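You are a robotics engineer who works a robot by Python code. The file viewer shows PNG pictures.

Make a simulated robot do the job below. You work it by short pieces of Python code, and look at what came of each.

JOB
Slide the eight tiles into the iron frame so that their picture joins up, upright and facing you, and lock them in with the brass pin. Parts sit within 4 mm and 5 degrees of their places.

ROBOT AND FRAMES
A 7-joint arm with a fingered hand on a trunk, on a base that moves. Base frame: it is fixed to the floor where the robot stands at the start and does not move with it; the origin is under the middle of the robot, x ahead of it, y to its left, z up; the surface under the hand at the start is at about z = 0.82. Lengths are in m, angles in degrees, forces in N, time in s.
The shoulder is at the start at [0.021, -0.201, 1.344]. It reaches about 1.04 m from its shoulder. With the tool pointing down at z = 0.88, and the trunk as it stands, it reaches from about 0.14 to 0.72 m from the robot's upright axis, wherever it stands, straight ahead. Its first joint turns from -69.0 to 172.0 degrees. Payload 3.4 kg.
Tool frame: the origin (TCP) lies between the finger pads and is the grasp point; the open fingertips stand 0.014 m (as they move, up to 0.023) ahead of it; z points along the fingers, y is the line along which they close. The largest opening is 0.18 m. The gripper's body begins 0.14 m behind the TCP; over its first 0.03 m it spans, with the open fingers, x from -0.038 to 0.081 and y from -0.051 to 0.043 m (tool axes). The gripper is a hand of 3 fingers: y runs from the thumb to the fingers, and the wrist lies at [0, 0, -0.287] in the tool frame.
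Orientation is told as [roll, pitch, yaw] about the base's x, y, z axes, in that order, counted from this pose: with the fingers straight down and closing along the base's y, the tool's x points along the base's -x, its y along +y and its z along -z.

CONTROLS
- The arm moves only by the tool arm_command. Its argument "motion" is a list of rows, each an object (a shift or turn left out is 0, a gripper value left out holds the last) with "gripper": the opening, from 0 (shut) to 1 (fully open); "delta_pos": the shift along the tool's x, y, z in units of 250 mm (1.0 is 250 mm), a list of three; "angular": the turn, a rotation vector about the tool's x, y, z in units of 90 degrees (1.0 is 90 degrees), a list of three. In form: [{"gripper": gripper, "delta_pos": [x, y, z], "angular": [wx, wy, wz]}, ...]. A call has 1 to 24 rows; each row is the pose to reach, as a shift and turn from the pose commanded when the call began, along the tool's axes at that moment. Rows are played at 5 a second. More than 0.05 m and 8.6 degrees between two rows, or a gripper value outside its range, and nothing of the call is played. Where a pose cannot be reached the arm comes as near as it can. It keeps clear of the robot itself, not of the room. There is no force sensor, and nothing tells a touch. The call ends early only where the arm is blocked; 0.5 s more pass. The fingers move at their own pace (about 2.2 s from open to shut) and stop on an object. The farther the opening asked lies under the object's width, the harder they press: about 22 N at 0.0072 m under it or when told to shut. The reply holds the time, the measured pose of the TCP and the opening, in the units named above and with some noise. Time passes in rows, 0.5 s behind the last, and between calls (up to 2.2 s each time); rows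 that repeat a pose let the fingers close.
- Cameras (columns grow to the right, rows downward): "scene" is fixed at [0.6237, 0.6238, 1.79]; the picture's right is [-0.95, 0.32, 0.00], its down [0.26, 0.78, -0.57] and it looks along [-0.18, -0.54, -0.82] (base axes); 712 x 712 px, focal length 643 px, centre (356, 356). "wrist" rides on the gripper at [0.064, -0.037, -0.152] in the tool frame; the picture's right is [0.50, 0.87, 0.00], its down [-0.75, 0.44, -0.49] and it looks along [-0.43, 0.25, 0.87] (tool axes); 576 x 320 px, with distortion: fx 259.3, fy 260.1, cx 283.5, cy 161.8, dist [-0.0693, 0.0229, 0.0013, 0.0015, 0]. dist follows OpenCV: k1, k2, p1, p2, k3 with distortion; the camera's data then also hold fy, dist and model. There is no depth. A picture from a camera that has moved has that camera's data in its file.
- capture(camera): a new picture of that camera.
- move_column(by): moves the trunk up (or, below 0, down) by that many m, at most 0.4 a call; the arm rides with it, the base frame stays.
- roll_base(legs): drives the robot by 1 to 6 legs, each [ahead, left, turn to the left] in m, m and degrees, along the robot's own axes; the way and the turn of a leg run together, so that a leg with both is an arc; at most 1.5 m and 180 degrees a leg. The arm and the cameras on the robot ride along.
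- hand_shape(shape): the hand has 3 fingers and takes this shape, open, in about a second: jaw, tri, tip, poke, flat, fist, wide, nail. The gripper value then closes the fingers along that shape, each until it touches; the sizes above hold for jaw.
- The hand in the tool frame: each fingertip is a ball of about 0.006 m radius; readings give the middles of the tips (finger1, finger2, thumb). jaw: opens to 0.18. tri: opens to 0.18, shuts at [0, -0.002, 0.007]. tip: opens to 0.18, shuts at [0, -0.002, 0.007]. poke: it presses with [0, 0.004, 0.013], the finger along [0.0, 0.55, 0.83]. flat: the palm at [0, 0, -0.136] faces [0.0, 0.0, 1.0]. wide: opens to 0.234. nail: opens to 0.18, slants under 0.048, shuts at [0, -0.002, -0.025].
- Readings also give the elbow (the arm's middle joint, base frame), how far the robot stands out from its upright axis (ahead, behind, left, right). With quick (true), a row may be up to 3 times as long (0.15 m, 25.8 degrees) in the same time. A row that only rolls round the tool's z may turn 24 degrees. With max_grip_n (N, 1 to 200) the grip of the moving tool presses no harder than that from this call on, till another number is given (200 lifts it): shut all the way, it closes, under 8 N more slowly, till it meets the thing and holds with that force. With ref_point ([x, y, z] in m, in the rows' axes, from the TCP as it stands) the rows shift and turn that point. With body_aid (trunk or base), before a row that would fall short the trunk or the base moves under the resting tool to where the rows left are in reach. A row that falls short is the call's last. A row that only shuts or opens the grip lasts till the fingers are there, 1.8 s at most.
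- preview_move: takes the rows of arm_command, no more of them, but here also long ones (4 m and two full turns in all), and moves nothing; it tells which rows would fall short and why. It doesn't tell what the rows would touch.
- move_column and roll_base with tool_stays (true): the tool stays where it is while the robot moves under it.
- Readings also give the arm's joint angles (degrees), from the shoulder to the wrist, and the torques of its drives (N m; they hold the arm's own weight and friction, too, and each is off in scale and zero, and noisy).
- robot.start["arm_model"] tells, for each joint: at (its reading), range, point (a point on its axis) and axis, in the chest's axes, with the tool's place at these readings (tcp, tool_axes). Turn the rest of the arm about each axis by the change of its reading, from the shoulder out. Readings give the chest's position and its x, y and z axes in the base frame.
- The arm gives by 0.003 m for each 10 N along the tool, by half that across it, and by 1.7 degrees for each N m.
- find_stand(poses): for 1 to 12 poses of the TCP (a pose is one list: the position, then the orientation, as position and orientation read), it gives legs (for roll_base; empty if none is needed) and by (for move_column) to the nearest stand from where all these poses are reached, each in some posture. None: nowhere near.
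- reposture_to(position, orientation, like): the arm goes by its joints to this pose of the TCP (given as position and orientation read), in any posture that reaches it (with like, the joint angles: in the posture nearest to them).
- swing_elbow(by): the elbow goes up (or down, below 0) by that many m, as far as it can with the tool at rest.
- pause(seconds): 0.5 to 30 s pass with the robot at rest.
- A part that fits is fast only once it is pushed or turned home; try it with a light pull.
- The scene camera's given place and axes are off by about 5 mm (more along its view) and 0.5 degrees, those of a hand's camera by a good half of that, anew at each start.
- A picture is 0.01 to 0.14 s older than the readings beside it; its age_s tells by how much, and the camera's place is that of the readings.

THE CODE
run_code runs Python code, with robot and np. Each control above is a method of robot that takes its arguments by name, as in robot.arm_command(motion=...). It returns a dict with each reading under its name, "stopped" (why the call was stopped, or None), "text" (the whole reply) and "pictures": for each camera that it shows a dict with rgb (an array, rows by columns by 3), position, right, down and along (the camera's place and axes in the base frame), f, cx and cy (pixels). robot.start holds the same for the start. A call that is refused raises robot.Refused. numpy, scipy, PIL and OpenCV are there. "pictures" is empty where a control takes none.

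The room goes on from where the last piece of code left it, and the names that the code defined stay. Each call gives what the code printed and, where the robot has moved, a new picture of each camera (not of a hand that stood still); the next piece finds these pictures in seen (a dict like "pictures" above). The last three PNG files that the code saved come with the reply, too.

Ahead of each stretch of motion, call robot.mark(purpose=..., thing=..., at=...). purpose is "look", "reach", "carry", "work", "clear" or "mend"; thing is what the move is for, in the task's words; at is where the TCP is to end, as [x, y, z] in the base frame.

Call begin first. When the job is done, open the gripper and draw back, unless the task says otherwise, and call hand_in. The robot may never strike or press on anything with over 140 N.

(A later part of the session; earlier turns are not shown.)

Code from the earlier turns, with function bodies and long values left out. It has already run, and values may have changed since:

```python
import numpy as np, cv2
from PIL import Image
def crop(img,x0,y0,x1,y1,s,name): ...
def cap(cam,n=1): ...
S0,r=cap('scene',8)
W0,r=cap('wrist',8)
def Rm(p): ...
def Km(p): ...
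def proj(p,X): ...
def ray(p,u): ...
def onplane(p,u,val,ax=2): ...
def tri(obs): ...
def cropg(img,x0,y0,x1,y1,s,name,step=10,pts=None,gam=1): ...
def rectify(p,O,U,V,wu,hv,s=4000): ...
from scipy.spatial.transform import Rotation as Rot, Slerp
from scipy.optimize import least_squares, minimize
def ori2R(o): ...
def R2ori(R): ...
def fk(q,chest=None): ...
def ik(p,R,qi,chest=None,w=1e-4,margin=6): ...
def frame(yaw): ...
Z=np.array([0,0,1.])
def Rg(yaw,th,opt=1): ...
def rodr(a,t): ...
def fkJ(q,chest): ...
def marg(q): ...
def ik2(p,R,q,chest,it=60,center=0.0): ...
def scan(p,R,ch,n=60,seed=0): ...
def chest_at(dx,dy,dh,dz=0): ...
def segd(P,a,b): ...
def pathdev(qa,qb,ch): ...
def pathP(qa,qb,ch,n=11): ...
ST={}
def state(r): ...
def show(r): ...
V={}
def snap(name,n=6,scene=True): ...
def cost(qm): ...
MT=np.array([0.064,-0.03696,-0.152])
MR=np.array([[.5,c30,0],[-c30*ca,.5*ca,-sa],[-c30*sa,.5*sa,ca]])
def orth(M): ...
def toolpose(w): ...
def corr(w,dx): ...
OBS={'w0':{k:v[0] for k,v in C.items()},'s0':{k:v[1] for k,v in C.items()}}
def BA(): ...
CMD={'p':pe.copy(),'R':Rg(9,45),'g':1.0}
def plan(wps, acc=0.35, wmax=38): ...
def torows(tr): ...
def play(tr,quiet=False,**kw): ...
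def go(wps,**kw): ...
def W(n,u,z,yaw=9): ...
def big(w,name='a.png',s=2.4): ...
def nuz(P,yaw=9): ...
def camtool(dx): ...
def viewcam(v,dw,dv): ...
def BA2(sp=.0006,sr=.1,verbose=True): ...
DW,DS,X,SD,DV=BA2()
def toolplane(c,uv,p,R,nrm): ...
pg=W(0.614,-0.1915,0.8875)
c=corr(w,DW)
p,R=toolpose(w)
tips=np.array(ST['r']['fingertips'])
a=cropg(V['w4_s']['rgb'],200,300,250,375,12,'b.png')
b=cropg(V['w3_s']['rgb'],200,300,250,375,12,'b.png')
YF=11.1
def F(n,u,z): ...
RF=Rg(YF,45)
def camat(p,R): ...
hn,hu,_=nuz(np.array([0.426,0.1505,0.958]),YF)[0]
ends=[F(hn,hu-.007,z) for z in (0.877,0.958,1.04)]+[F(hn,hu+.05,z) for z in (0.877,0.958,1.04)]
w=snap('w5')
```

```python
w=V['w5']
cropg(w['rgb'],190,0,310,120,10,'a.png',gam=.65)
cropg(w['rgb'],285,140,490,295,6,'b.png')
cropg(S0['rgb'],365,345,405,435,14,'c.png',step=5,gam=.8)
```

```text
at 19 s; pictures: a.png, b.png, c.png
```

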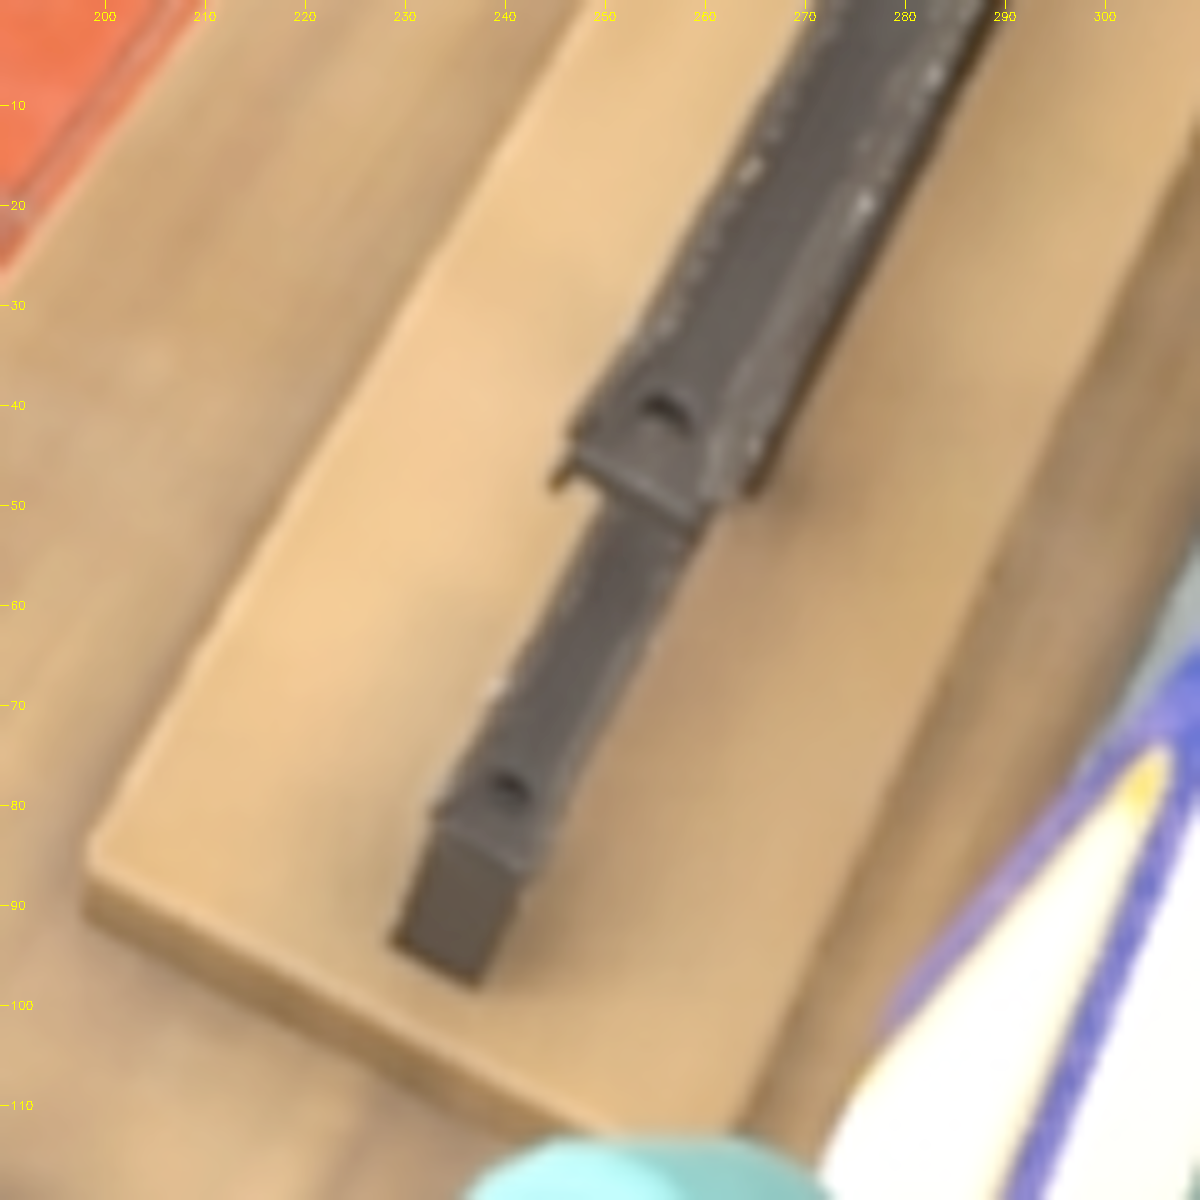

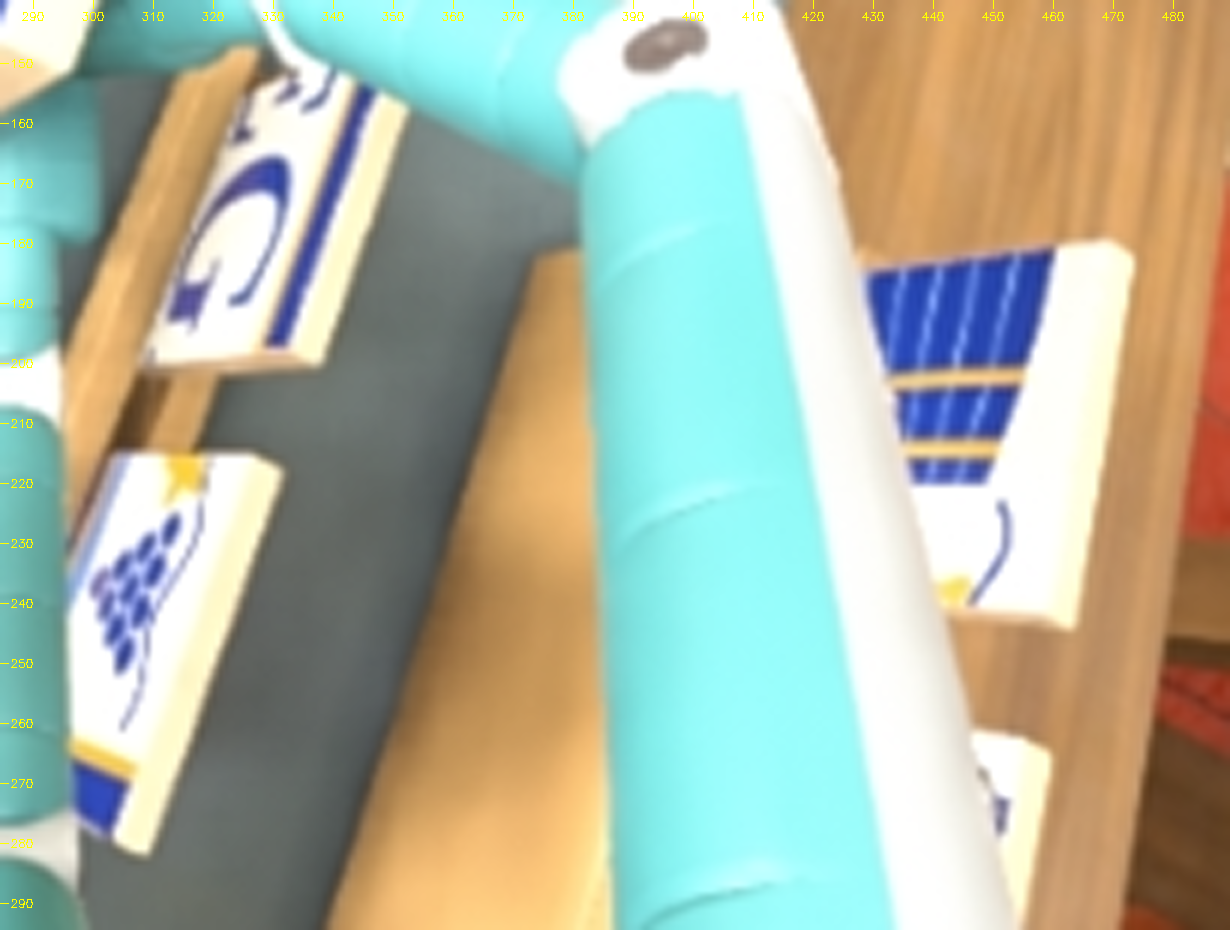

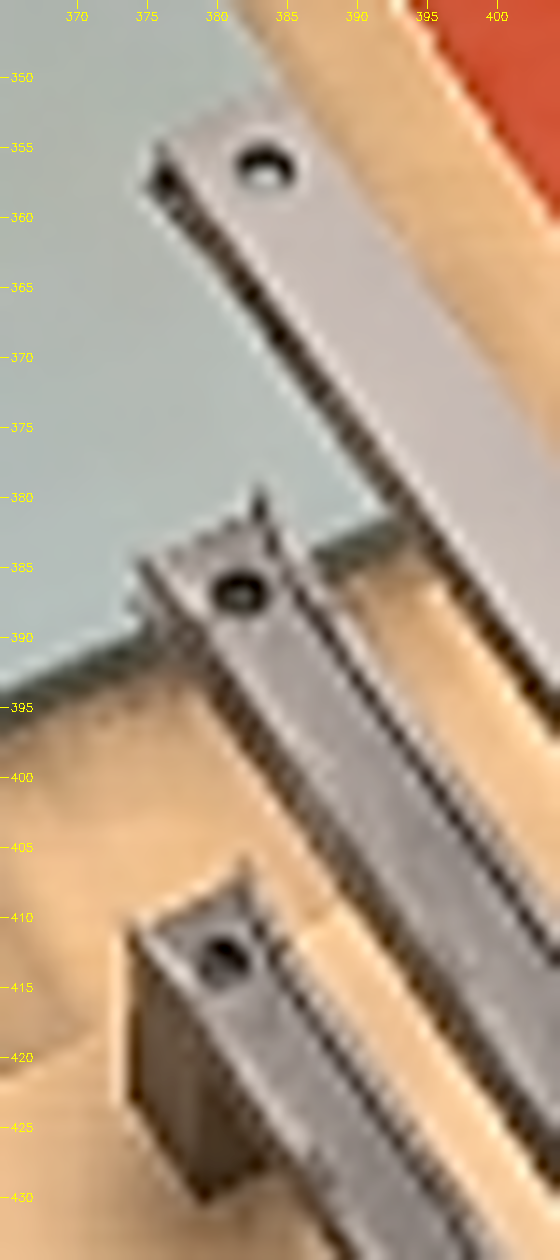

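```python
from scipy.ndimage import map_coordinates, gaussian_filter1d
OBS['w4']={'F3a':(342.5,29.3),'F1b':(279,191.5)}
OBS['w5']={'hole1':(255.7,41.7),'hole0':(240.3,79.0),'end1':(252.8,47.7),'end0':(237.7,84.2),'foot':(237.3,98.7),'F4a':(338.3,200.7),'F3b':(331.7,218),'F3a':(309.3,282.3),'B4b':(473.5,182.3),'B4a':(463.5,244.5),'B3b':(459.7,264.7),'rb_fbb':(373.7,182.3)}
OBS['s0'].update({'foot':(373.7,423),'end1':(379,383.1),'end0':(378.2,409.7),'hole2':(383.4,356.5),'hole1':(381.7,386.9),'hole0':(380.5,413.2)})
OBS['w0'].update({'foot':(398.7,160.5)})
DW,DS,X,SD,DV=BA2()
for k in ('hole0','hole1','end0','end1','foot','F2a','F3a','F4a'): print(k,nuz(X[k],YF)[0],(SD[k]*1e3).round(1))
def edgepts(c,P,Q,f0=.1,f1=.9,win=2.5,step=3,mask=None,minc=6):
    a,b=proj(c,[P,Q]); n=max(2,int(np.linalg.norm(b-a)*(f1-f0)/step)+1); fr=np.linspace(f0,f1,n)
    Xs=P+fr[:,None]*(Q-P); u=proj(c,Xs); d=proj(c,Xs+1e-3*(Q-P))-u; d/=np.linalg.norm(d,axis=1,keepdims=True); N=np.c_[-d[:,1],d[:,0]]
    s=np.arange(-win-2,win+2.01,.125); img=c['rgb'].astype(float); out=[]
    for i in range(n):
        if not(4<u[i,0]<img.shape[1]-5 and 4<u[i,1]<img.shape[0]-5): continue
        if mask is not None and mask(Xs[i],u[i]): continue
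        pts=u[i]+s[:,None,None]*N[i]+np.array([-1,0,1.])[None,:,None]*d[i]
        pr=np.stack([map_coordinates(img[...,k],[pts[...,1],pts[...,0]],order=1).mean(1) for k in range(3)],1)
        g=np.linalg.norm(gaussian_filter1d(pr,5,axis=0,order=1),axis=1)*8
        sc=g*np.exp(-.5*(s/win)**2); sc[np.abs(s)>win]=0; pk=(g[1:-1]>=g[:-2])&(g[1:-1]>=g[2:]); sc[1:-1]*=pk; j=sc.argmax()
        if sc[j]<minc: continue
        sg=np.sign(pr[min(j+10,len(s)-1)].sum()-pr[max(j-10,0)].sum())
        out.append((fr[i],u[i]+s[j]*N[i],N[i],sg))
    return out
# tile coordinates: a = thickness (toward the back), b = toward the leading edge, c = up
def tilept(pc,Rt,t,S,abc): return pc+Rt@(np.array(abc,float)*[t/2,S/2,S/2])
WE=[((1,-1,1),(1,1,1),.06,.94),((-1,1,1),(1,1,1),.25,.75),((-1,1,1),(-1,1,-1),.06,.8),((-1,1,-1),(-1,-1,-1),.03,.18),((-1,1,-1),(-1,-1,-1),.78,.95),((-1,-1,-1),(1,-1,-1),.3,.7),((1,-1,-1),(1,-1,1),.06,.94),((-1,-1,1),(1,-1,1),.25,.75)]
SE=[((1,-1,1),(1,1,1),.08,.92),((-1,-1,1),(-1,1,1),.08,.92),((-1,-1,1),(1,-1,1),.35,.65),((-1,1,1),(1,1,1),.35,.65),((1,1,-1),(1,-1,-1),.08,.55),((-1,1,1),(-1,1,-1),.15,.85),((-1,1,-1),(1,1,-1),.35,.65),((1,1,1),(1,1,-1),.15,.85)]
def fittile(cams,pc,Rt,S=.075,t=.0075,free=False,it=4,prior=None):
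    x=np.zeros(8+len(cams))
    def un(x): return pc+x[:3],Rot.from_rotvec(x[3:6]).as_matrix()@Rt,t+x[6],S+x[7]
    for k in range(it):
        M=[]
        for ci,(c,E) in enumerate(cams):
            for A,B,f0,f1 in E:
                e=edgepts(c,tilept(*un(x),A),tilept(*un(x),B),f0,f1,win=(3.5 if k==0 else 1.8) if 'dist' in c else (2. if k==0 else 1.4),step=3 if 'dist' in c else 2)
                if e: M.append((ci,A,B,*[np.array(z) for z in zip(*e)]))
        def f(x):
            r=[[x[6]/(.001 if free else 1e-5)*.3,x[7]/(.001 if free else 1e-5)*.3],(x[8:]-.15)/.15*.3,x[:3]/.01*.3,x[3:6]/.1*.3]
            for ci,A,B,fr,uv,N,sg in M:
                P,Q=tilept(*un(x),A),tilept(*un(x),B); r.append((((proj(cams[ci][0],P+fr[:,None]*(Q-P))-uv)*N).sum(1)-sg*x[8+ci])*min(1,(5/len(fr))**.5))
            return np.concatenate(r)
        s=least_squares(f,x,x_scale=np.r_[[1e-3]*3,[.02]*3,1e-3,1e-3,[.2]*len(cams)],loss='soft_l1',f_scale=.25); x=s.x
    sd=np.sqrt(np.diag(np.linalg.inv(s.jac.T@s.jac)))*.3
    return (*un(x),dict(rms=np.sqrt(np.mean(s.fun**2)).round(2),bias=x[8:].round(2),sd=np.r_[sd[:3]*1e3,np.degrees(sd[3:6])].round(2),M=M))
def drawtile(c,pc,Rt,t,S,box,s,M=None,ci=0,extra=[],gam=.85):
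    x0,y0,x1,y1=box; im=cropg(c['rgb'],x0,y0,x1,y1,s,'tmp.png',gam=gam); import itertools
    T_=lambda u:tuple((((np.array(u)-[x0,y0])+.5)*s*8).astype(int))
    segs=[(tilept(pc,Rt,t,S,A),tilept(pc,Rt,t,S,B)) for A,B in itertools.combinations(list(itertools.product((-1,1),repeat=3)),2) if sum(a!=b for a,b in zip(A,B))==1] if pc is not None else []
    for k,(P,Q) in enumerate(segs+extra):
        u=proj(c,P+np.linspace(0,1,8)[:,None]*(Q-P))
        for i in range(7): cv2.line(im,T_(u[i]),T_(u[i+1]),(255,0,0) if k<len(segs) else (0,255,0),1,cv2.LINE_AA,3)
    for m in (M or []):
        if m[0]==ci:
            for u in m[4]: cv2.circle(im,T_(u),12,(0,0,0),-1,cv2.LINE_AA,3)
    return im
def Rtile(yaw): a,b=frame(yaw); return np.c_[a,b,Z]
def rep(pc,Rt,yaw): return nuz(pc,yaw)[0],np.degrees(Rot.from_matrix(Rtile(yaw).T@Rt).as_rotvec()).round(2)
p5,R5=toolpose(V['w5']); p5=p5+DV['w5'][:3]; R5=Rot.from_rotvec(DV['w5'][3:]).as_matrix()@R5
cw=viewcam('w5',DW,DV['w5']); cs=corr(V['w5_s'],DS)
pc0=p5+F(-0.0045,0.0235,-0.008)
for cams in ([(cw,WE)],[(cs,SE)],[(cw,WE),(cs,SE)]):
    a=fittile(cams,pc0,Rtile(YF),free=len(cams)>1); print(rep(a[0],a[1],YF),round(a[2],4),round(a[3],4),{k:v for k,v in a[4].items() if k!='M'})
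print(nuz(p5,YF),nuz(CMD['p'],YF))
Image.fromarray(drawtile(cw,*a[:4],(235,35,345,185),7,a[4]['M'],0)).save('a.png'); Image.fromarray(drawtile(cs,*a[:4],(295,290,350,375),12,a[4]['M'],1)).save('b.png')
```

```text
rms 0.237 wrist [ 0.5  0.4 -5.7] [ 0.   -0.26 -0.05] sd [0.4 0.4 1.3] [0.08 0.08 0.12] scene [0.7 0.3 1.4] [-0.52 -0.14  0.13] tipres [ 0.1  0.  -0.5 -0.2  0.4  0.5]
   w0 [-0.2 -0.2 -0.2] [ 0.01 -0.02 -0.  ]
   w1 [ 0.3  0.3 -0.4] [-0.01  0.06 -0.03]
   w2 [ 0.3 -1.   0.3] [ 0.01 -0.   -0.01]
   w3 [-0.3  0.2  0.6] [-0.04  0.1   0.  ]
   w4 [-0.1  0.3 -0.1] [-0.01 -0.    0.  ]
   w5 [ 0.1  0.2 -0.2] [ 0.   -0.08  0.04]
hole0 [0.4472 0.0663 0.8797] [0.8 1.  1.5]
hole1 [0.4473 0.0663 0.9614] [0.7 1.  1.4]
end0 [0.4472 0.0587 0.8795] [0.8 1.  1.6]
end1 [0.4473 0.0584 0.961 ] [0.7 1.  1.4]
foot [0.4546 0.0589 0.8419] [0.8 1.  1.6]
F2a [ 0.606  -0.2283  0.9189] [0.6 0.7 1.4]
F3a [ 0.6095 -0.1318  0.9191] [0.6 0.7 1.3]
F4a [ 0.6132 -0.0345  0.9196] [0.7 0.8 1.4]
(array([ 0.4949, -0.0259,  1.0221]), array([-2.55,  1.16, -0.1 ])) 0.0075 0.075 {'rms': np.float64(0.32), 'bias': array([0.14]), 'sd': array([0.08, 0.31, 0.47, 0.15, 0.15, 0.13])}
(array([ 0.4932, -0.0318,  1.0166]), array([-3.39,  1.  ,  0.08])) 0.0075 0.075 {'rms': np.float64(0.15), 'bias': array([0.11]), 'sd': array([0.78, 2.98, 4.19, 0.4 , 0.23, 0.36])}
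(array([ 0.4948, -0.0265,  1.0229]), array([-2.62,  0.97, -0.38])) 0.0079 0.0744 {'rms': np.float64(0.26), 'bias': array([0.1 , 0.04]), 'sd': array([0.06, 0.19, 0.24, 0.17, 0.15, 0.13])}
[[ 0.4993 -0.049   1.0305]] [[ 0.5  -0.05  1.03]]
at 19 s; pictures: a.png, tmp.png, b.png
```

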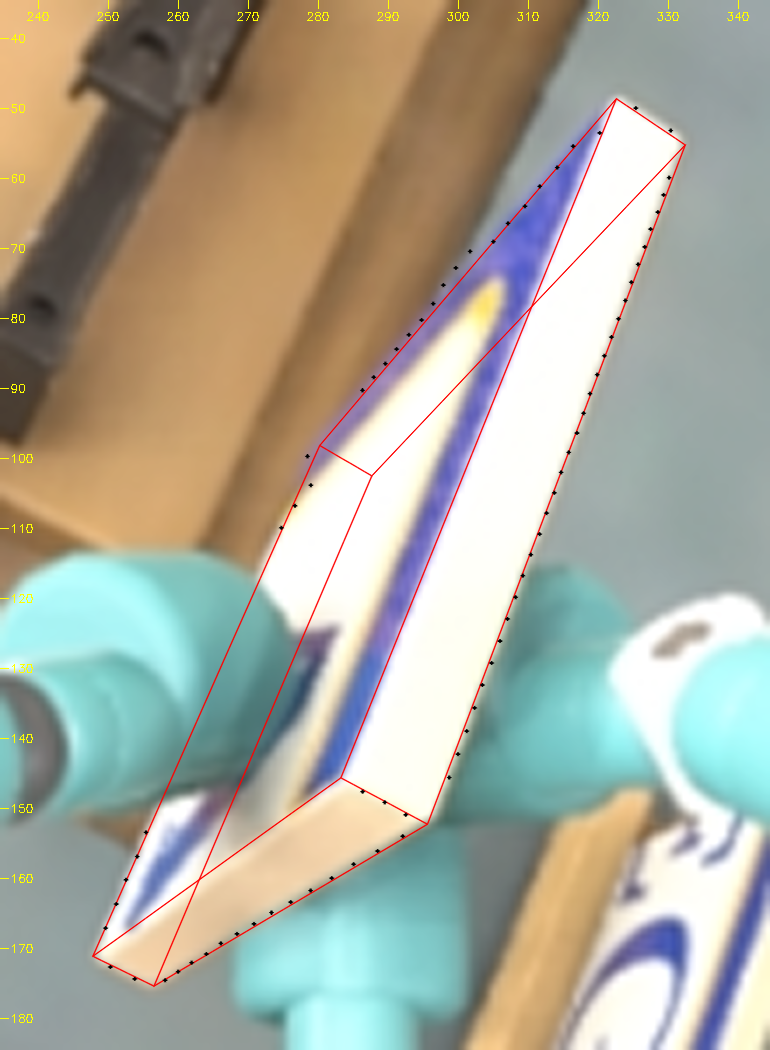

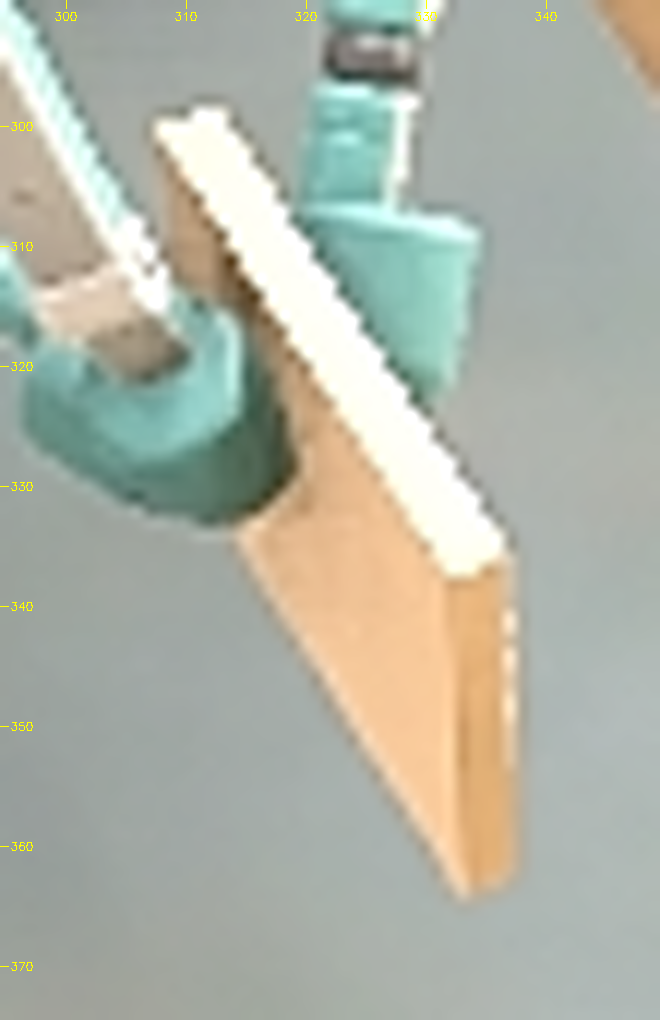

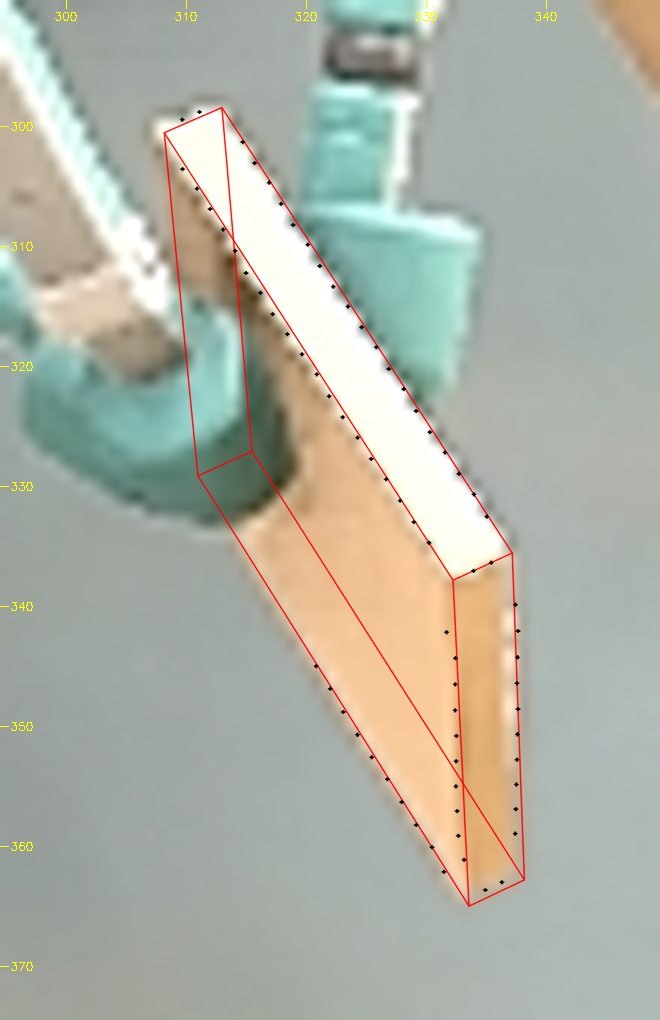

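```python
TS,TT=0.0746,0.0079
def truepose(v):
    p,R=toolpose(V[v]); d=DV.get(v,np.zeros(6)); return p+d[:3],Rot.from_rotvec(d[3:]).as_matrix()@R
def inhand(v,pc,Rt):
    p,R=truepose(v); Rn=R@Rg(0,45).T; return (Rn.T@(pc-p)*1e3).round(1),np.degrees(Rot.from_matrix(Rn.T@Rt).as_rotvec()).round(2)
WE_r=[WE[0],WE[1],((-1,1,1),(-1,1,-1),.06,.7),((1,-1,-1),(1,-1,1),.25,.94),WE[7],((-1,-1,-1),(-1,-1,1),.25,.94)]
SE_r=[SE[0],SE[1],SE[2],SE[3]]
for v,E,Es in (('w4',WE_r,SE_r),('w5',WE_r,SE_r),('w5',WE,SE)):
    p,R=truepose(v); cw=viewcam(v,DW,DV[v]); cs=corr(V[v+'_s'],DS); Rn=R@Rg(0,45).T
    for cams in ([(cw,E)],[(cw,E),(cs,Es)]):
        a=fittile(cams,p+Rn@[-0.004,0.0235,-0.007],Rn,S=TS,t=TT); print(v,inhand(v,a[0],a[1]),rep(a[0],a[1],9),{k:v for k,v in a[4].items() if k!='M'})
    if v=='w4': Image.fromarray(drawtile(cw,*a[:4],(235,35,345,185),7,a[4]['M'],0)).save('a.png')
```

```text
w4 (array([-1.9, 25.1, -9.2]), array([ 1.02, -0.63,  0.86])) (array([ 0.6125, -0.1666,  0.879 ]), array([ 1.12, -0.61,  0.61])) {'rms': np.float64(0.18), 'bias': array([0.22]), 'sd': array([0.35, 1.14, 1.08, 0.79, 0.31, 0.32])}
w4 (array([-3.1, 22.7, -6.7]), array([-0.49,  0.16,  0.24])) (array([ 0.6113, -0.1691,  0.8816]), array([-0.39,  0.18, -0.  ])) {'rms': np.float64(0.22), 'bias': array([0.14, 0.09]), 'sd': array([0.15, 0.34, 0.32, 0.3 , 0.25, 0.15])}
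w5 (array([  1.1,  32.7, -17.6]), array([ 4.  , -3.52,  1.41])) (array([0.5009, 0.002 , 1.0129]), array([ 4.03, -3.55,  3.35])) {'rms': np.float64(0.39), 'bias': array([0.15]), 'sd': array([0.36, 1.37, 1.28, 0.92, 0.33, 0.4 ])}
w5 (array([-4.8, 22.9, -7.9]), array([-2.29,  1.51, -0.04])) (array([ 0.4952, -0.0079,  1.0226]), array([-2.34,  1.37,  1.89])) {'rms': np.float64(0.26), 'bias': array([0.08, 0.07]), 'sd': array([0.13, 0.32, 0.29, 0.29, 0.24, 0.14])}
w5 (array([-4.6, 22.9, -7.9]), array([-2.42,  0.94, -0.06])) (array([ 0.4954, -0.0079,  1.0226]), array([-2.47,  0.8 ,  1.88])) {'rms': np.float64(0.28), 'bias': array([0.16]), 'sd': array([0.08, 0.38, 0.51, 0.2 , 0.15, 0.14])}
w5 (array([-4.6, 22.6, -7.6]), array([-2.59,  1.06, -0.24])) (array([ 0.4955, -0.0083,  1.0228]), array([-2.64,  0.92,  1.7 ])) {'rms': np.float64(0.28), 'bias': array([0.04, 0.  ]), 'sd': array([0.05, 0.17, 0.22, 0.15, 0.14, 0.12])}
at 19 s; pictures: tmp.png, a.png
```

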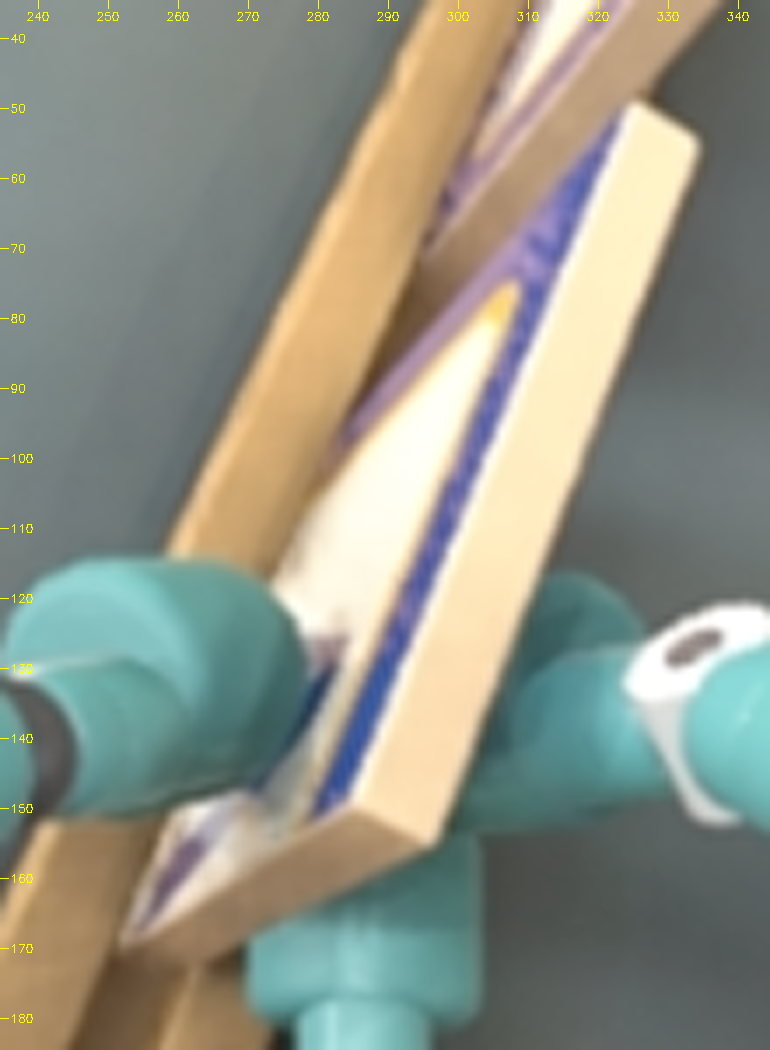

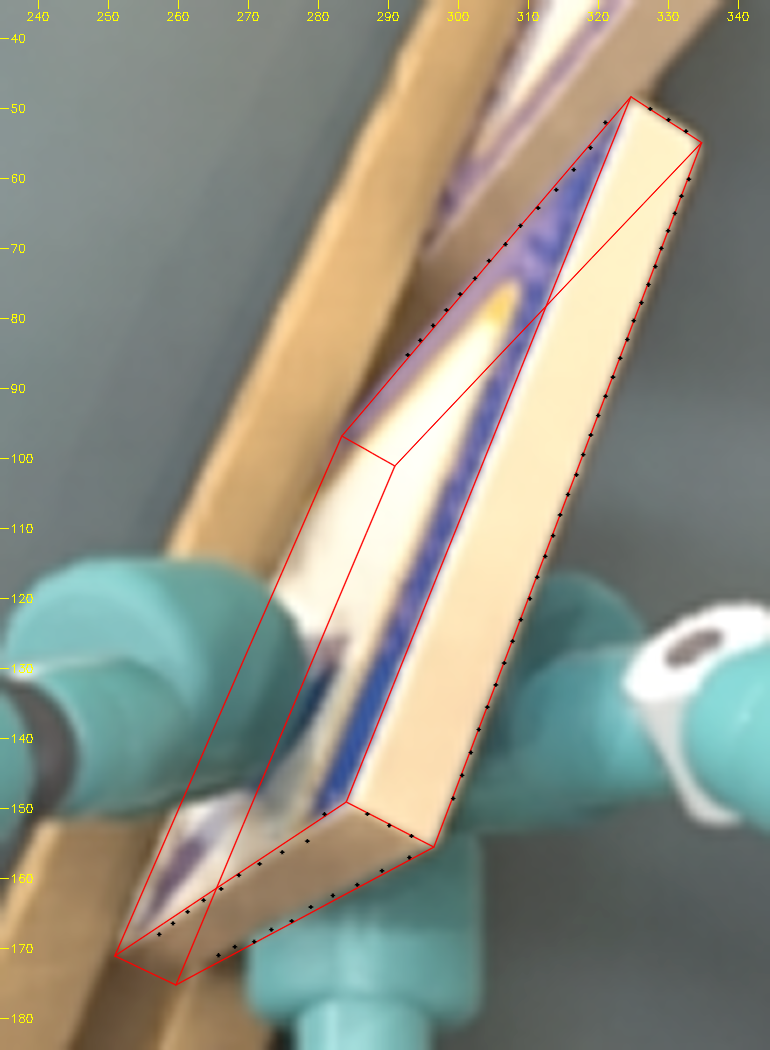

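```python
print(nuz(ST['pc'],YF),nuz(toolpose(V['w5'])[0],YF),nuz(toolpose(seen['wrist'])[0],YF), R2ori(ST['Rc']).round(2),R2ori(toolpose(V['w5'])[1]).round(2))
p5,R5=truepose('w5'); cw=viewcam('w5',DW,DV['w5']); cs=corr(V['w5_s'],DS)
a=fittile([(cw,WE),(cs,SE)],p5+F(-0.0045,0.023,-0.008),Rtile(YF)@Rot.from_rotvec([-.04,.015,0]).as_matrix(),S=TS,t=TT)
def setheld(pc,Rt):
    ST['hp']=CMD['R'].T@(pc-CMD['p']); ST['hR']=CMD['R'].T@Rt
def toolfor(pc,Rt):
    R=Rt@ST['hR'].T; return pc-R@ST['hp'],R
setheld(a[0],a[1])
NF=0.4473; UE=0.0585; ZU=0.9613; ZL=0.8797
p1,R1=toolfor(F(NF,UE-0.008-TS/2,ZU+0.001+TS/2),Rtile(YF)); print(nuz(p1,YF),R2ori(R1))
r=go([dict(p=p1+F(0,-0.014,0),R=R1,v=.1,r=.013),dict(p=p1,v=.04)])
w=snap('w6'); print(nuz(ST['pc'],YF),nuz(toolpose(w)[0],YF))
cropg(w['rgb'],240,0,380,185,6,'a.png',gam=.75)
cropg(V['w6_s']['rgb'],335,310,410,430,10,'b.png',gam=.85)
```

```text
[[ 0.4996 -0.0495  1.0287]] [[ 0.4992 -0.0492  1.0307]] [[ 0.4992 -0.0492  1.0307]] [  0.   45.  -79.3] [ 2.000e-02  4.498e+01 -7.908e+01]
[[ 0.4525 -0.0106  1.0057]] [  1.46654421  47.6107205  -77.43090988]
t 20.8 stop None pos [0.4451, 0.0766, 1.006] ori [1.0, 47.5, -77.9] gap 0.0171 
  q [47.2, 54.2, -64.9, 133.8, 81.7, -53.3, 66.0] elbow [0.3422, -0.4691, 1.1844] 
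  tq [10.09, 5.62, 12.02, 2.76, -0.78, 1.11, 0.12] tips [[0.0041, 0.0016, 0.0039], [-0.0041, 0.0019, 0.004], [-0.0001, -0.0128, 0.0045]]
  rows 6 cam-cmd mm [-1.  -0.1  0.3] deg [-0.18  0.28 -0.12]
[[ 0.4515 -0.0105  1.006 ]] [[ 0.4508 -0.0105  1.0062]]
at 21 s; pictures: scene, wrist, a.png, b.png
```

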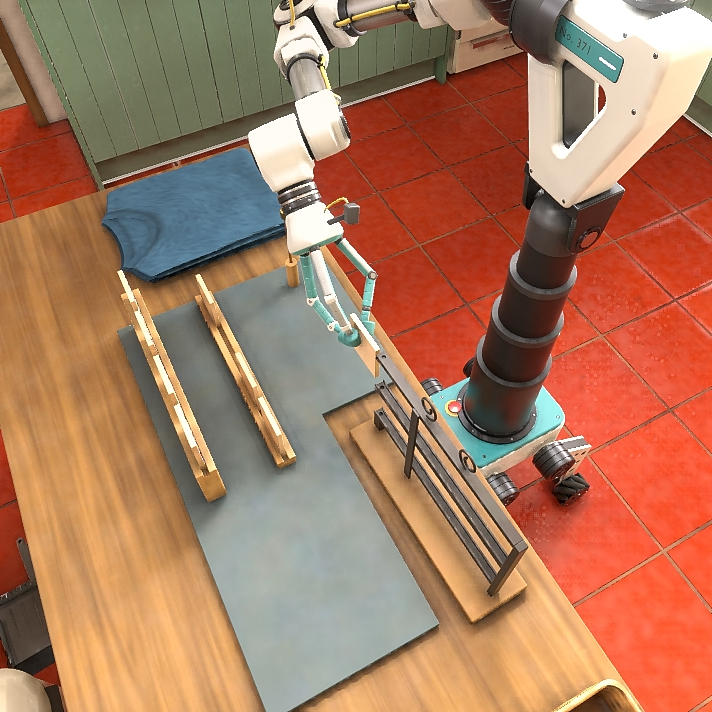

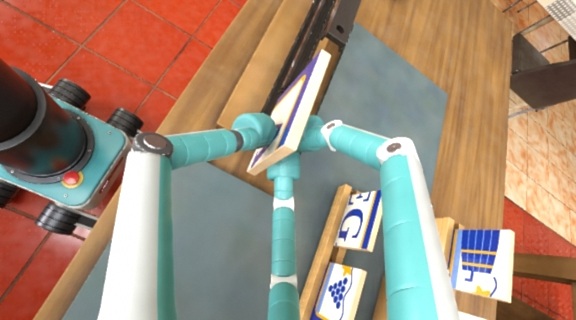

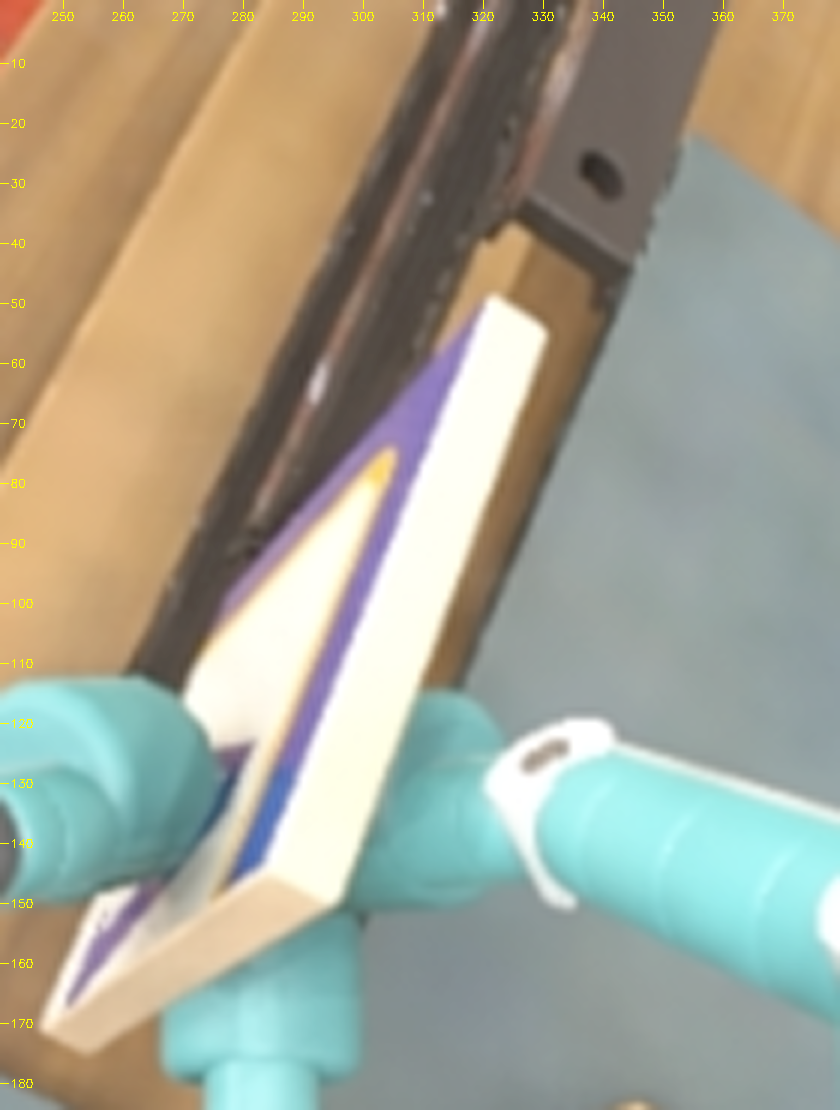

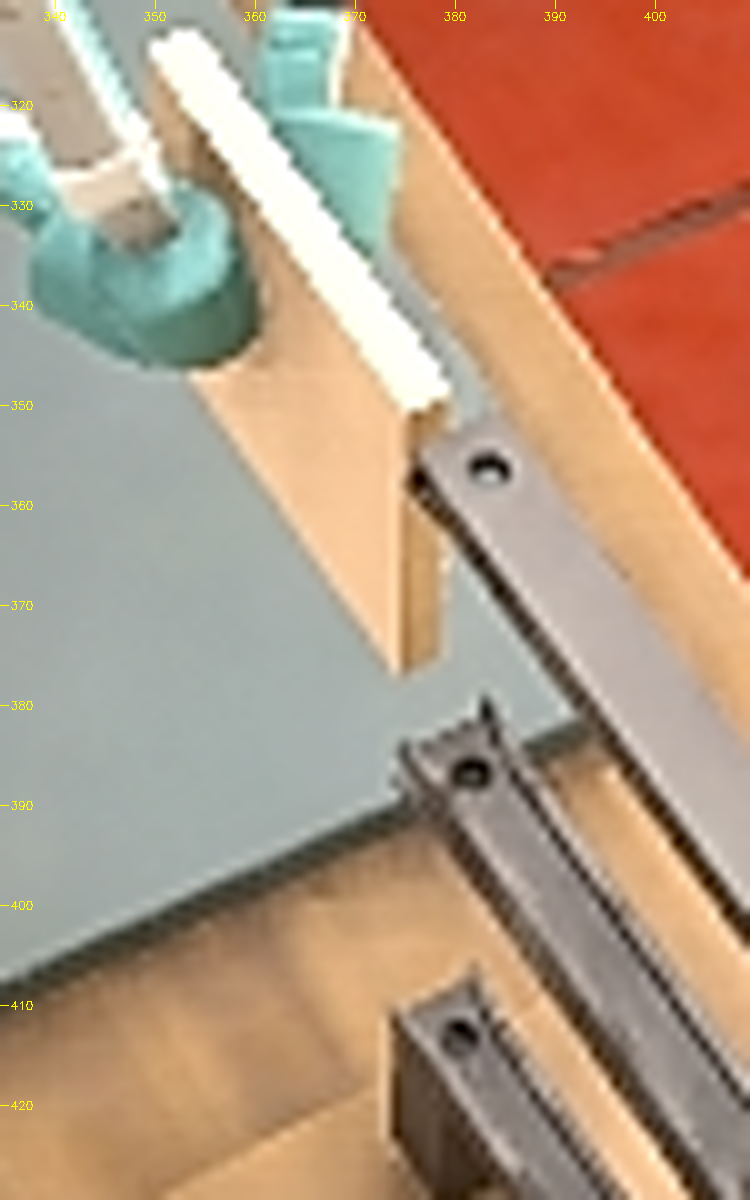

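```python
w=V['w6']
cropg(w['rgb'],300,5,365,70,14,'a.png',gam=.7,step=5)
cropg(w['rgb'],300,175,525,315,5,'b.png')
p,R=toolpose(w); cw=corr(w,DW); cs=corr(V['w6_s'],DS)
SE2=[SE[0],SE[1],SE[2],SE[3],SE[4],((-1,1,1),(-1,1,-1),.45,.9),SE[6],((1,1,1),(1,1,-1),.45,.9)]
for cams in ([(cw,WE)],[(cs,SE2)],[(cw,WE),(cs,SE2)]):
    a=fittile(cams,p+R@ST['hp'],R@ST['hR'],S=TS,t=TT); print(inhand('w6',a[0],a[1]),rep(a[0],a[1],YF),{k:v for k,v in a[4].items() if k!='M'})
im1=drawtile(cw,*a[:4],(235,35,345,185),6,a[4]['M'],0); im2=drawtile(cs,*a[:4],(340,305,395,395),10,a[4]['M'],1)
import os; os.remove('tmp.png'); Image.fromarray(np.hstack([im1,im2])).save('c.png')
```

```text
(array([-5.6, 22.7, -8.2]), array([-3.51,  1.85, -0.36])) (array([0.4452, 0.0125, 0.999 ]), array([-0.82,  1.22, -0.12])) {'rms': np.float64(0.2), 'bias': array([0.06]), 'sd': array([0.09, 0.44, 0.57, 0.19, 0.16, 0.14])}
(array([-4.9, 20.4, -6.9]), array([-4.46,  2.03, -0.03])) (array([0.4459, 0.0101, 1.0002]), array([-1.77,  1.39,  0.21])) {'rms': np.float64(0.19), 'bias': array([0.08]), 'sd': array([0.91, 2.39, 3.64, 0.44, 0.25, 0.44])}
(array([-5.5, 22.8, -8.4]), array([-3.47,  1.79, -0.4 ])) (array([0.4453, 0.0126, 0.9987]), array([-0.78,  1.16, -0.17])) {'rms': np.float64(0.31), 'bias': array([ 0.12, -0.07]), 'sd': array([0.05, 0.2 , 0.23, 0.16, 0.13, 0.13])}
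at 21 s; pictures: a.png, b.png, c.png
```

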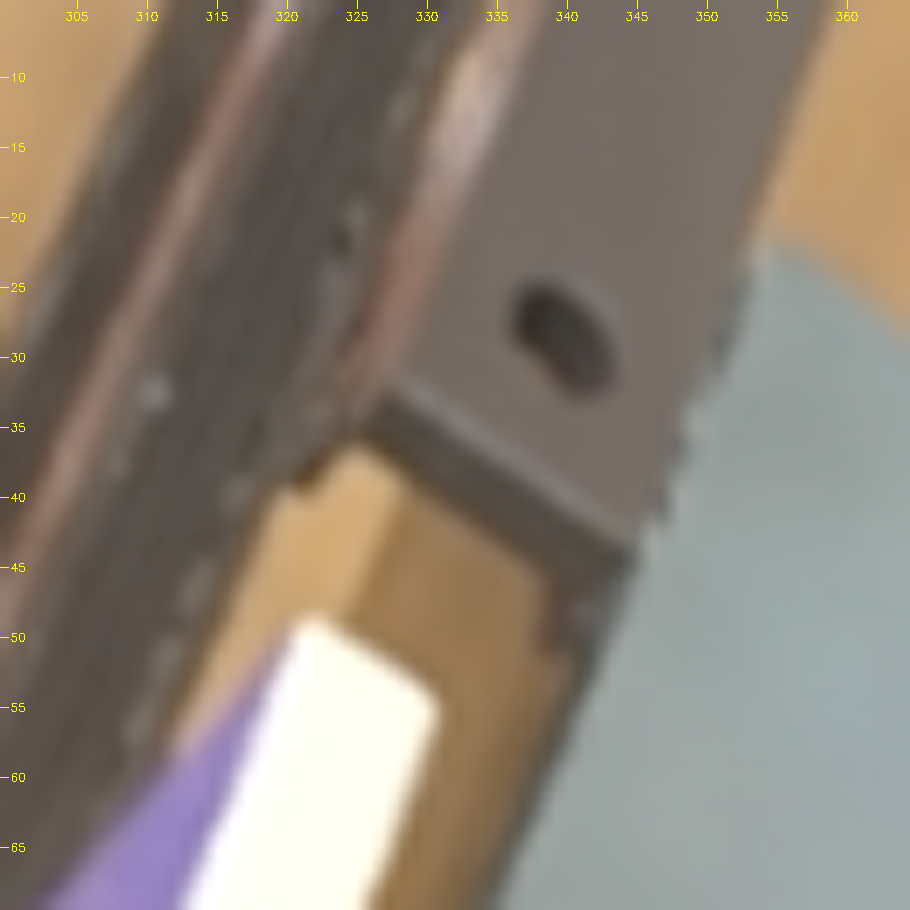

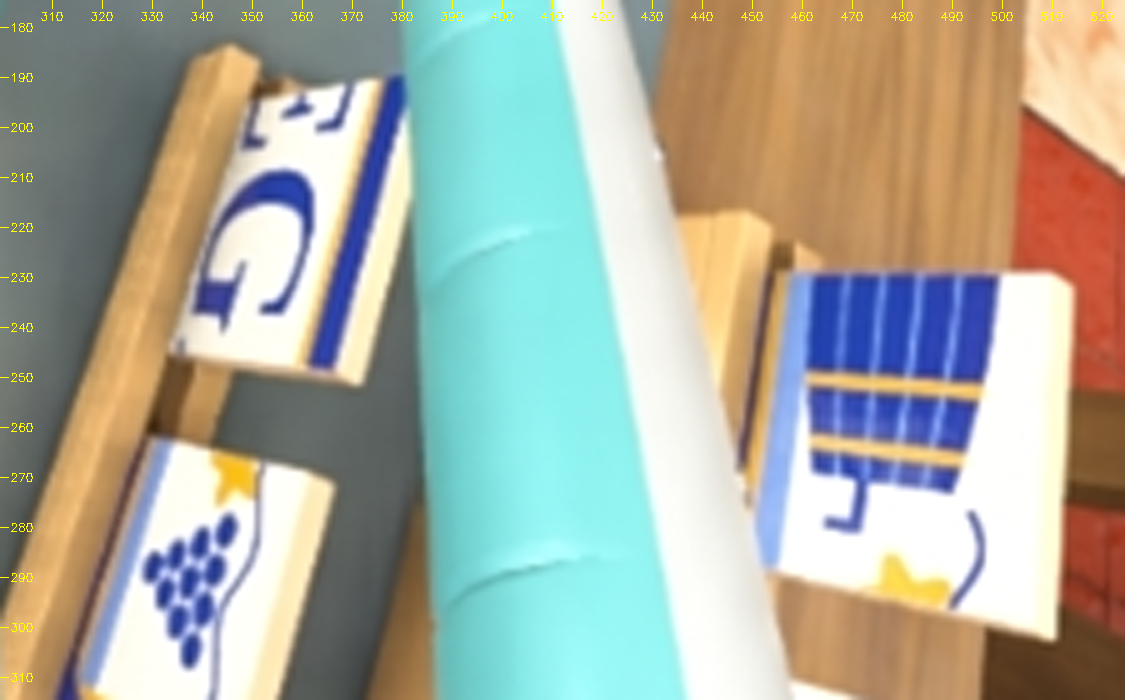

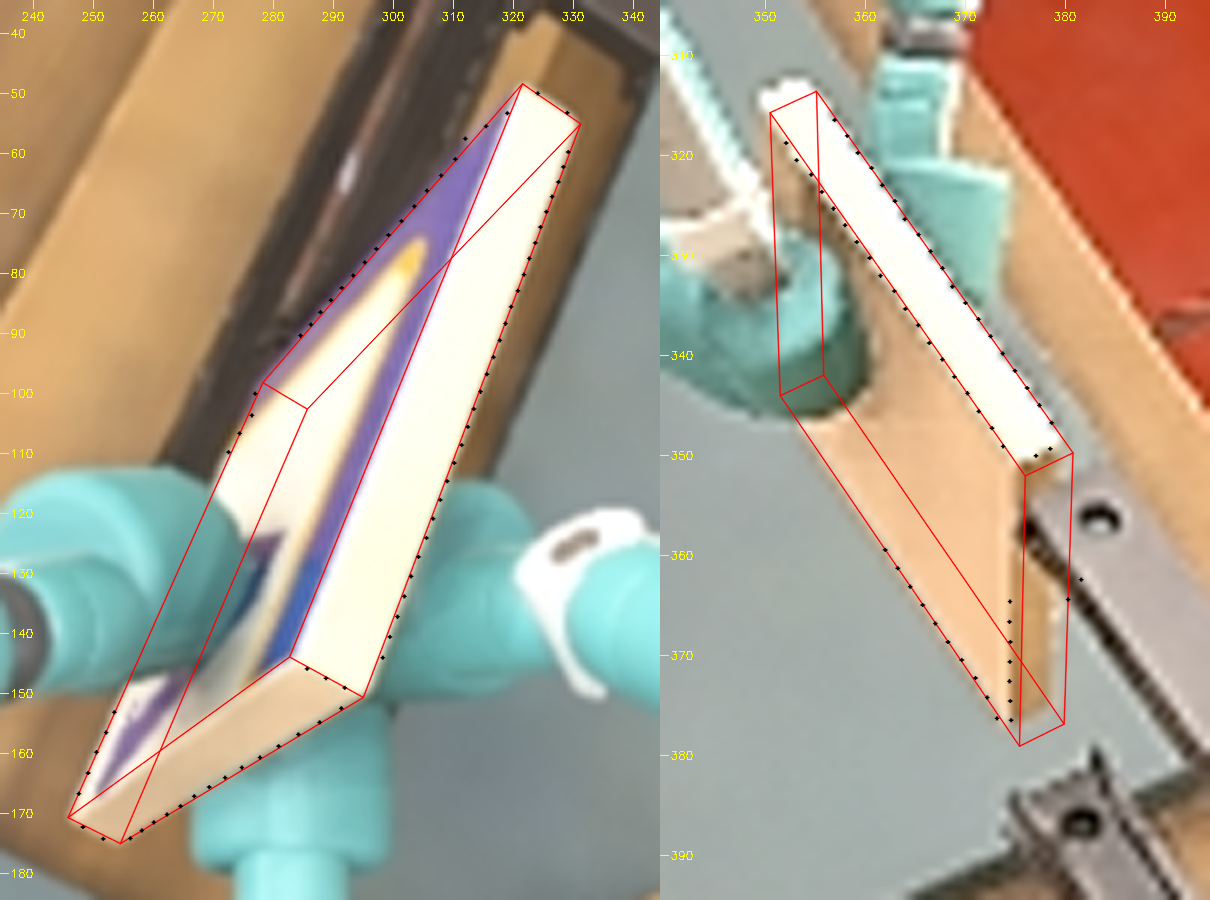

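```python
OBS['w6']={'hole2':(339.7,28.8),'end2':(335.7,38.1),'F4a':(372,251.7),'F3b':(366.7,271.5),'B4b':(514.3,231.7),'B4a':(511,302.5),'rb_ftb':(448,216.3)}
OBS['s0'].update({'end2':(380.1,352.7)})
DW,DS,X,SD,DV=BA2(sp=.0008)
for k in ('hole0','hole1','hole2','end0','end1','end2','foot','F2a','F3a','F4a'): print(k,nuz(X[k],YF)[0],(SD[k]*1e3).round(1))
p,R=truepose('w6'); cw=viewcam('w6',DW,DV['w6']); cs=corr(V['w6_s'],DS)
a=fittile([(cw,WE)],p+R@ST['hp'],R@ST['hR'],S=TS,t=TT); print(inhand('w6',a[0],a[1]),rep(a[0],a[1],YF))
b=fittile([(cs,SE2)],a[0]+F(0,-.002,0),a[1],S=TS,t=TT); print(inhand('w6',b[0],b[1]),rep(b[0],b[1],YF))
for abc in ((0,1,1),(0,1,-1),(0,-1,1)):
    print(abc,proj(cs,tilept(*a[:4],abc)).round(2),proj(cs,tilept(*b[:4],abc)).round(2))
print(nuz(onplane(cw,[(325,36),(338,45.2),(331.5,40.6),(320.5,40),(339,51.5),(326.8,32.4),(344.6,43.8)],X['end2']@frame(YF)[1],ax=1),YF) if False else '')
def onp(c,uv,nrm,val):
    d=ray(c,uv); t=(val-c['position']@nrm)/(d@nrm); return c['position']+d*t[:,None]
nF,uF=frame(YF)
print(nuz(onp(cw,[(325,36),(338,45.2),(331.5,40.6),(320.5,40),(339,51.5),(326.8,32.4),(344.6,43.8)],uF,X['end2']@uF),YF))
c5=viewcam('w5',DW,DV['w5'])
print(nuz(onp(c5,[(247,45),(259,51),(247.7,47.3),(258.5,53.5),(244.5,49),(246,42.5),(261.5,49.5)],uF,X['end1']@uF),YF))
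```

```text
rms 0.232 wrist [ 0.5  0.4 -5.8] [-0.01 -0.25 -0.08] sd [0.4 0.4 1.3] [0.08 0.08 0.12] scene [ 1.7 -0.2  0.7] [-0.56 -0.18  0.11] tipres [ 0.1  0.  -0.6 -0.2  0.3  0.4]
   w0 [-0.4 -0.2 -0.2] [ 0.01 -0.01 -0.  ]
   w1 [ 0.2  0.3 -0.5] [-0.01  0.07 -0.04]
   w2 [ 0.3 -1.   0.4] [0.01 0.01 0.  ]
   w3 [-0.4  0.3  0.5] [-0.05  0.11  0.01]
   w4 [-0.1  0.4 -0.2] [-0.01 -0.    0.  ]
   w5 [-0.2  0.4 -0.2] [ 0.01 -0.07  0.03]
   w6 [ 0.7 -0.3  0.3] [-0.   -0.04  0.01]
hole0 [0.447  0.0666 0.8794] [0.8 1.  1.6]
hole1 [0.447  0.0666 0.9612] [0.7 1.  1.4]
hole2 [0.4475 0.0667 1.0427] [0.7 1.1 1.3]
end0 [0.447  0.059  0.8792] [0.8 1.  1.6]
end1 [0.4471 0.0587 0.9608] [0.7 1.  1.5]
end2 [0.4476 0.0584 1.0418] [0.7 1.  1.3]
foot [0.4544 0.0592 0.8416] [0.8 1.  1.6]
F2a [ 0.6061 -0.2281  0.9186] [0.7 0.7 1.5]
F3a [ 0.6095 -0.1316  0.9189] [0.6 0.8 1.4]
F4a [ 0.6131 -0.0342  0.9192] [0.7 0.8 1.4]
(array([-5.6, 22.7, -8.1]), array([-3.52,  1.83, -0.34])) (array([0.4458, 0.0121, 0.9994]), array([-0.84,  1.15, -0.09]))
(array([-5.5, 21.4, -6.7]), array([-4.43,  2.01,  0.01])) (array([0.4459, 0.0107, 1.0007]), array([-1.75,  1.32,  0.25]))
(0, 1, 1) [[377.64 350.43]] [[377.41 349.75]]
(0, 1, -1) [[376.94 377.46]] [[376.44 376.18]]
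(0, -1, 1) [[352.08 314.18]] [[351.58 313.16]]

[[0.4412 0.0584 1.0384]
 [0.4519 0.0584 1.0382]
 [0.4465 0.0584 1.0383]
 [0.4405 0.0584 1.0336]
 [0.4554 0.0584 1.0343]
 [0.4406 0.0584 1.0416]
 [0.4546 0.0584 1.0421]]
[[0.4407 0.0587 0.9598]
 [0.454  0.0587 0.9613]
 [0.4422 0.0587 0.9571]
 [0.4546 0.0587 0.9573]
 [0.4398 0.0587 0.9519]
 [0.4389 0.0587 0.9625]
 [0.4556 0.0587 0.9654]]
at 21 s; pictures: none, as the robot has not moved
```

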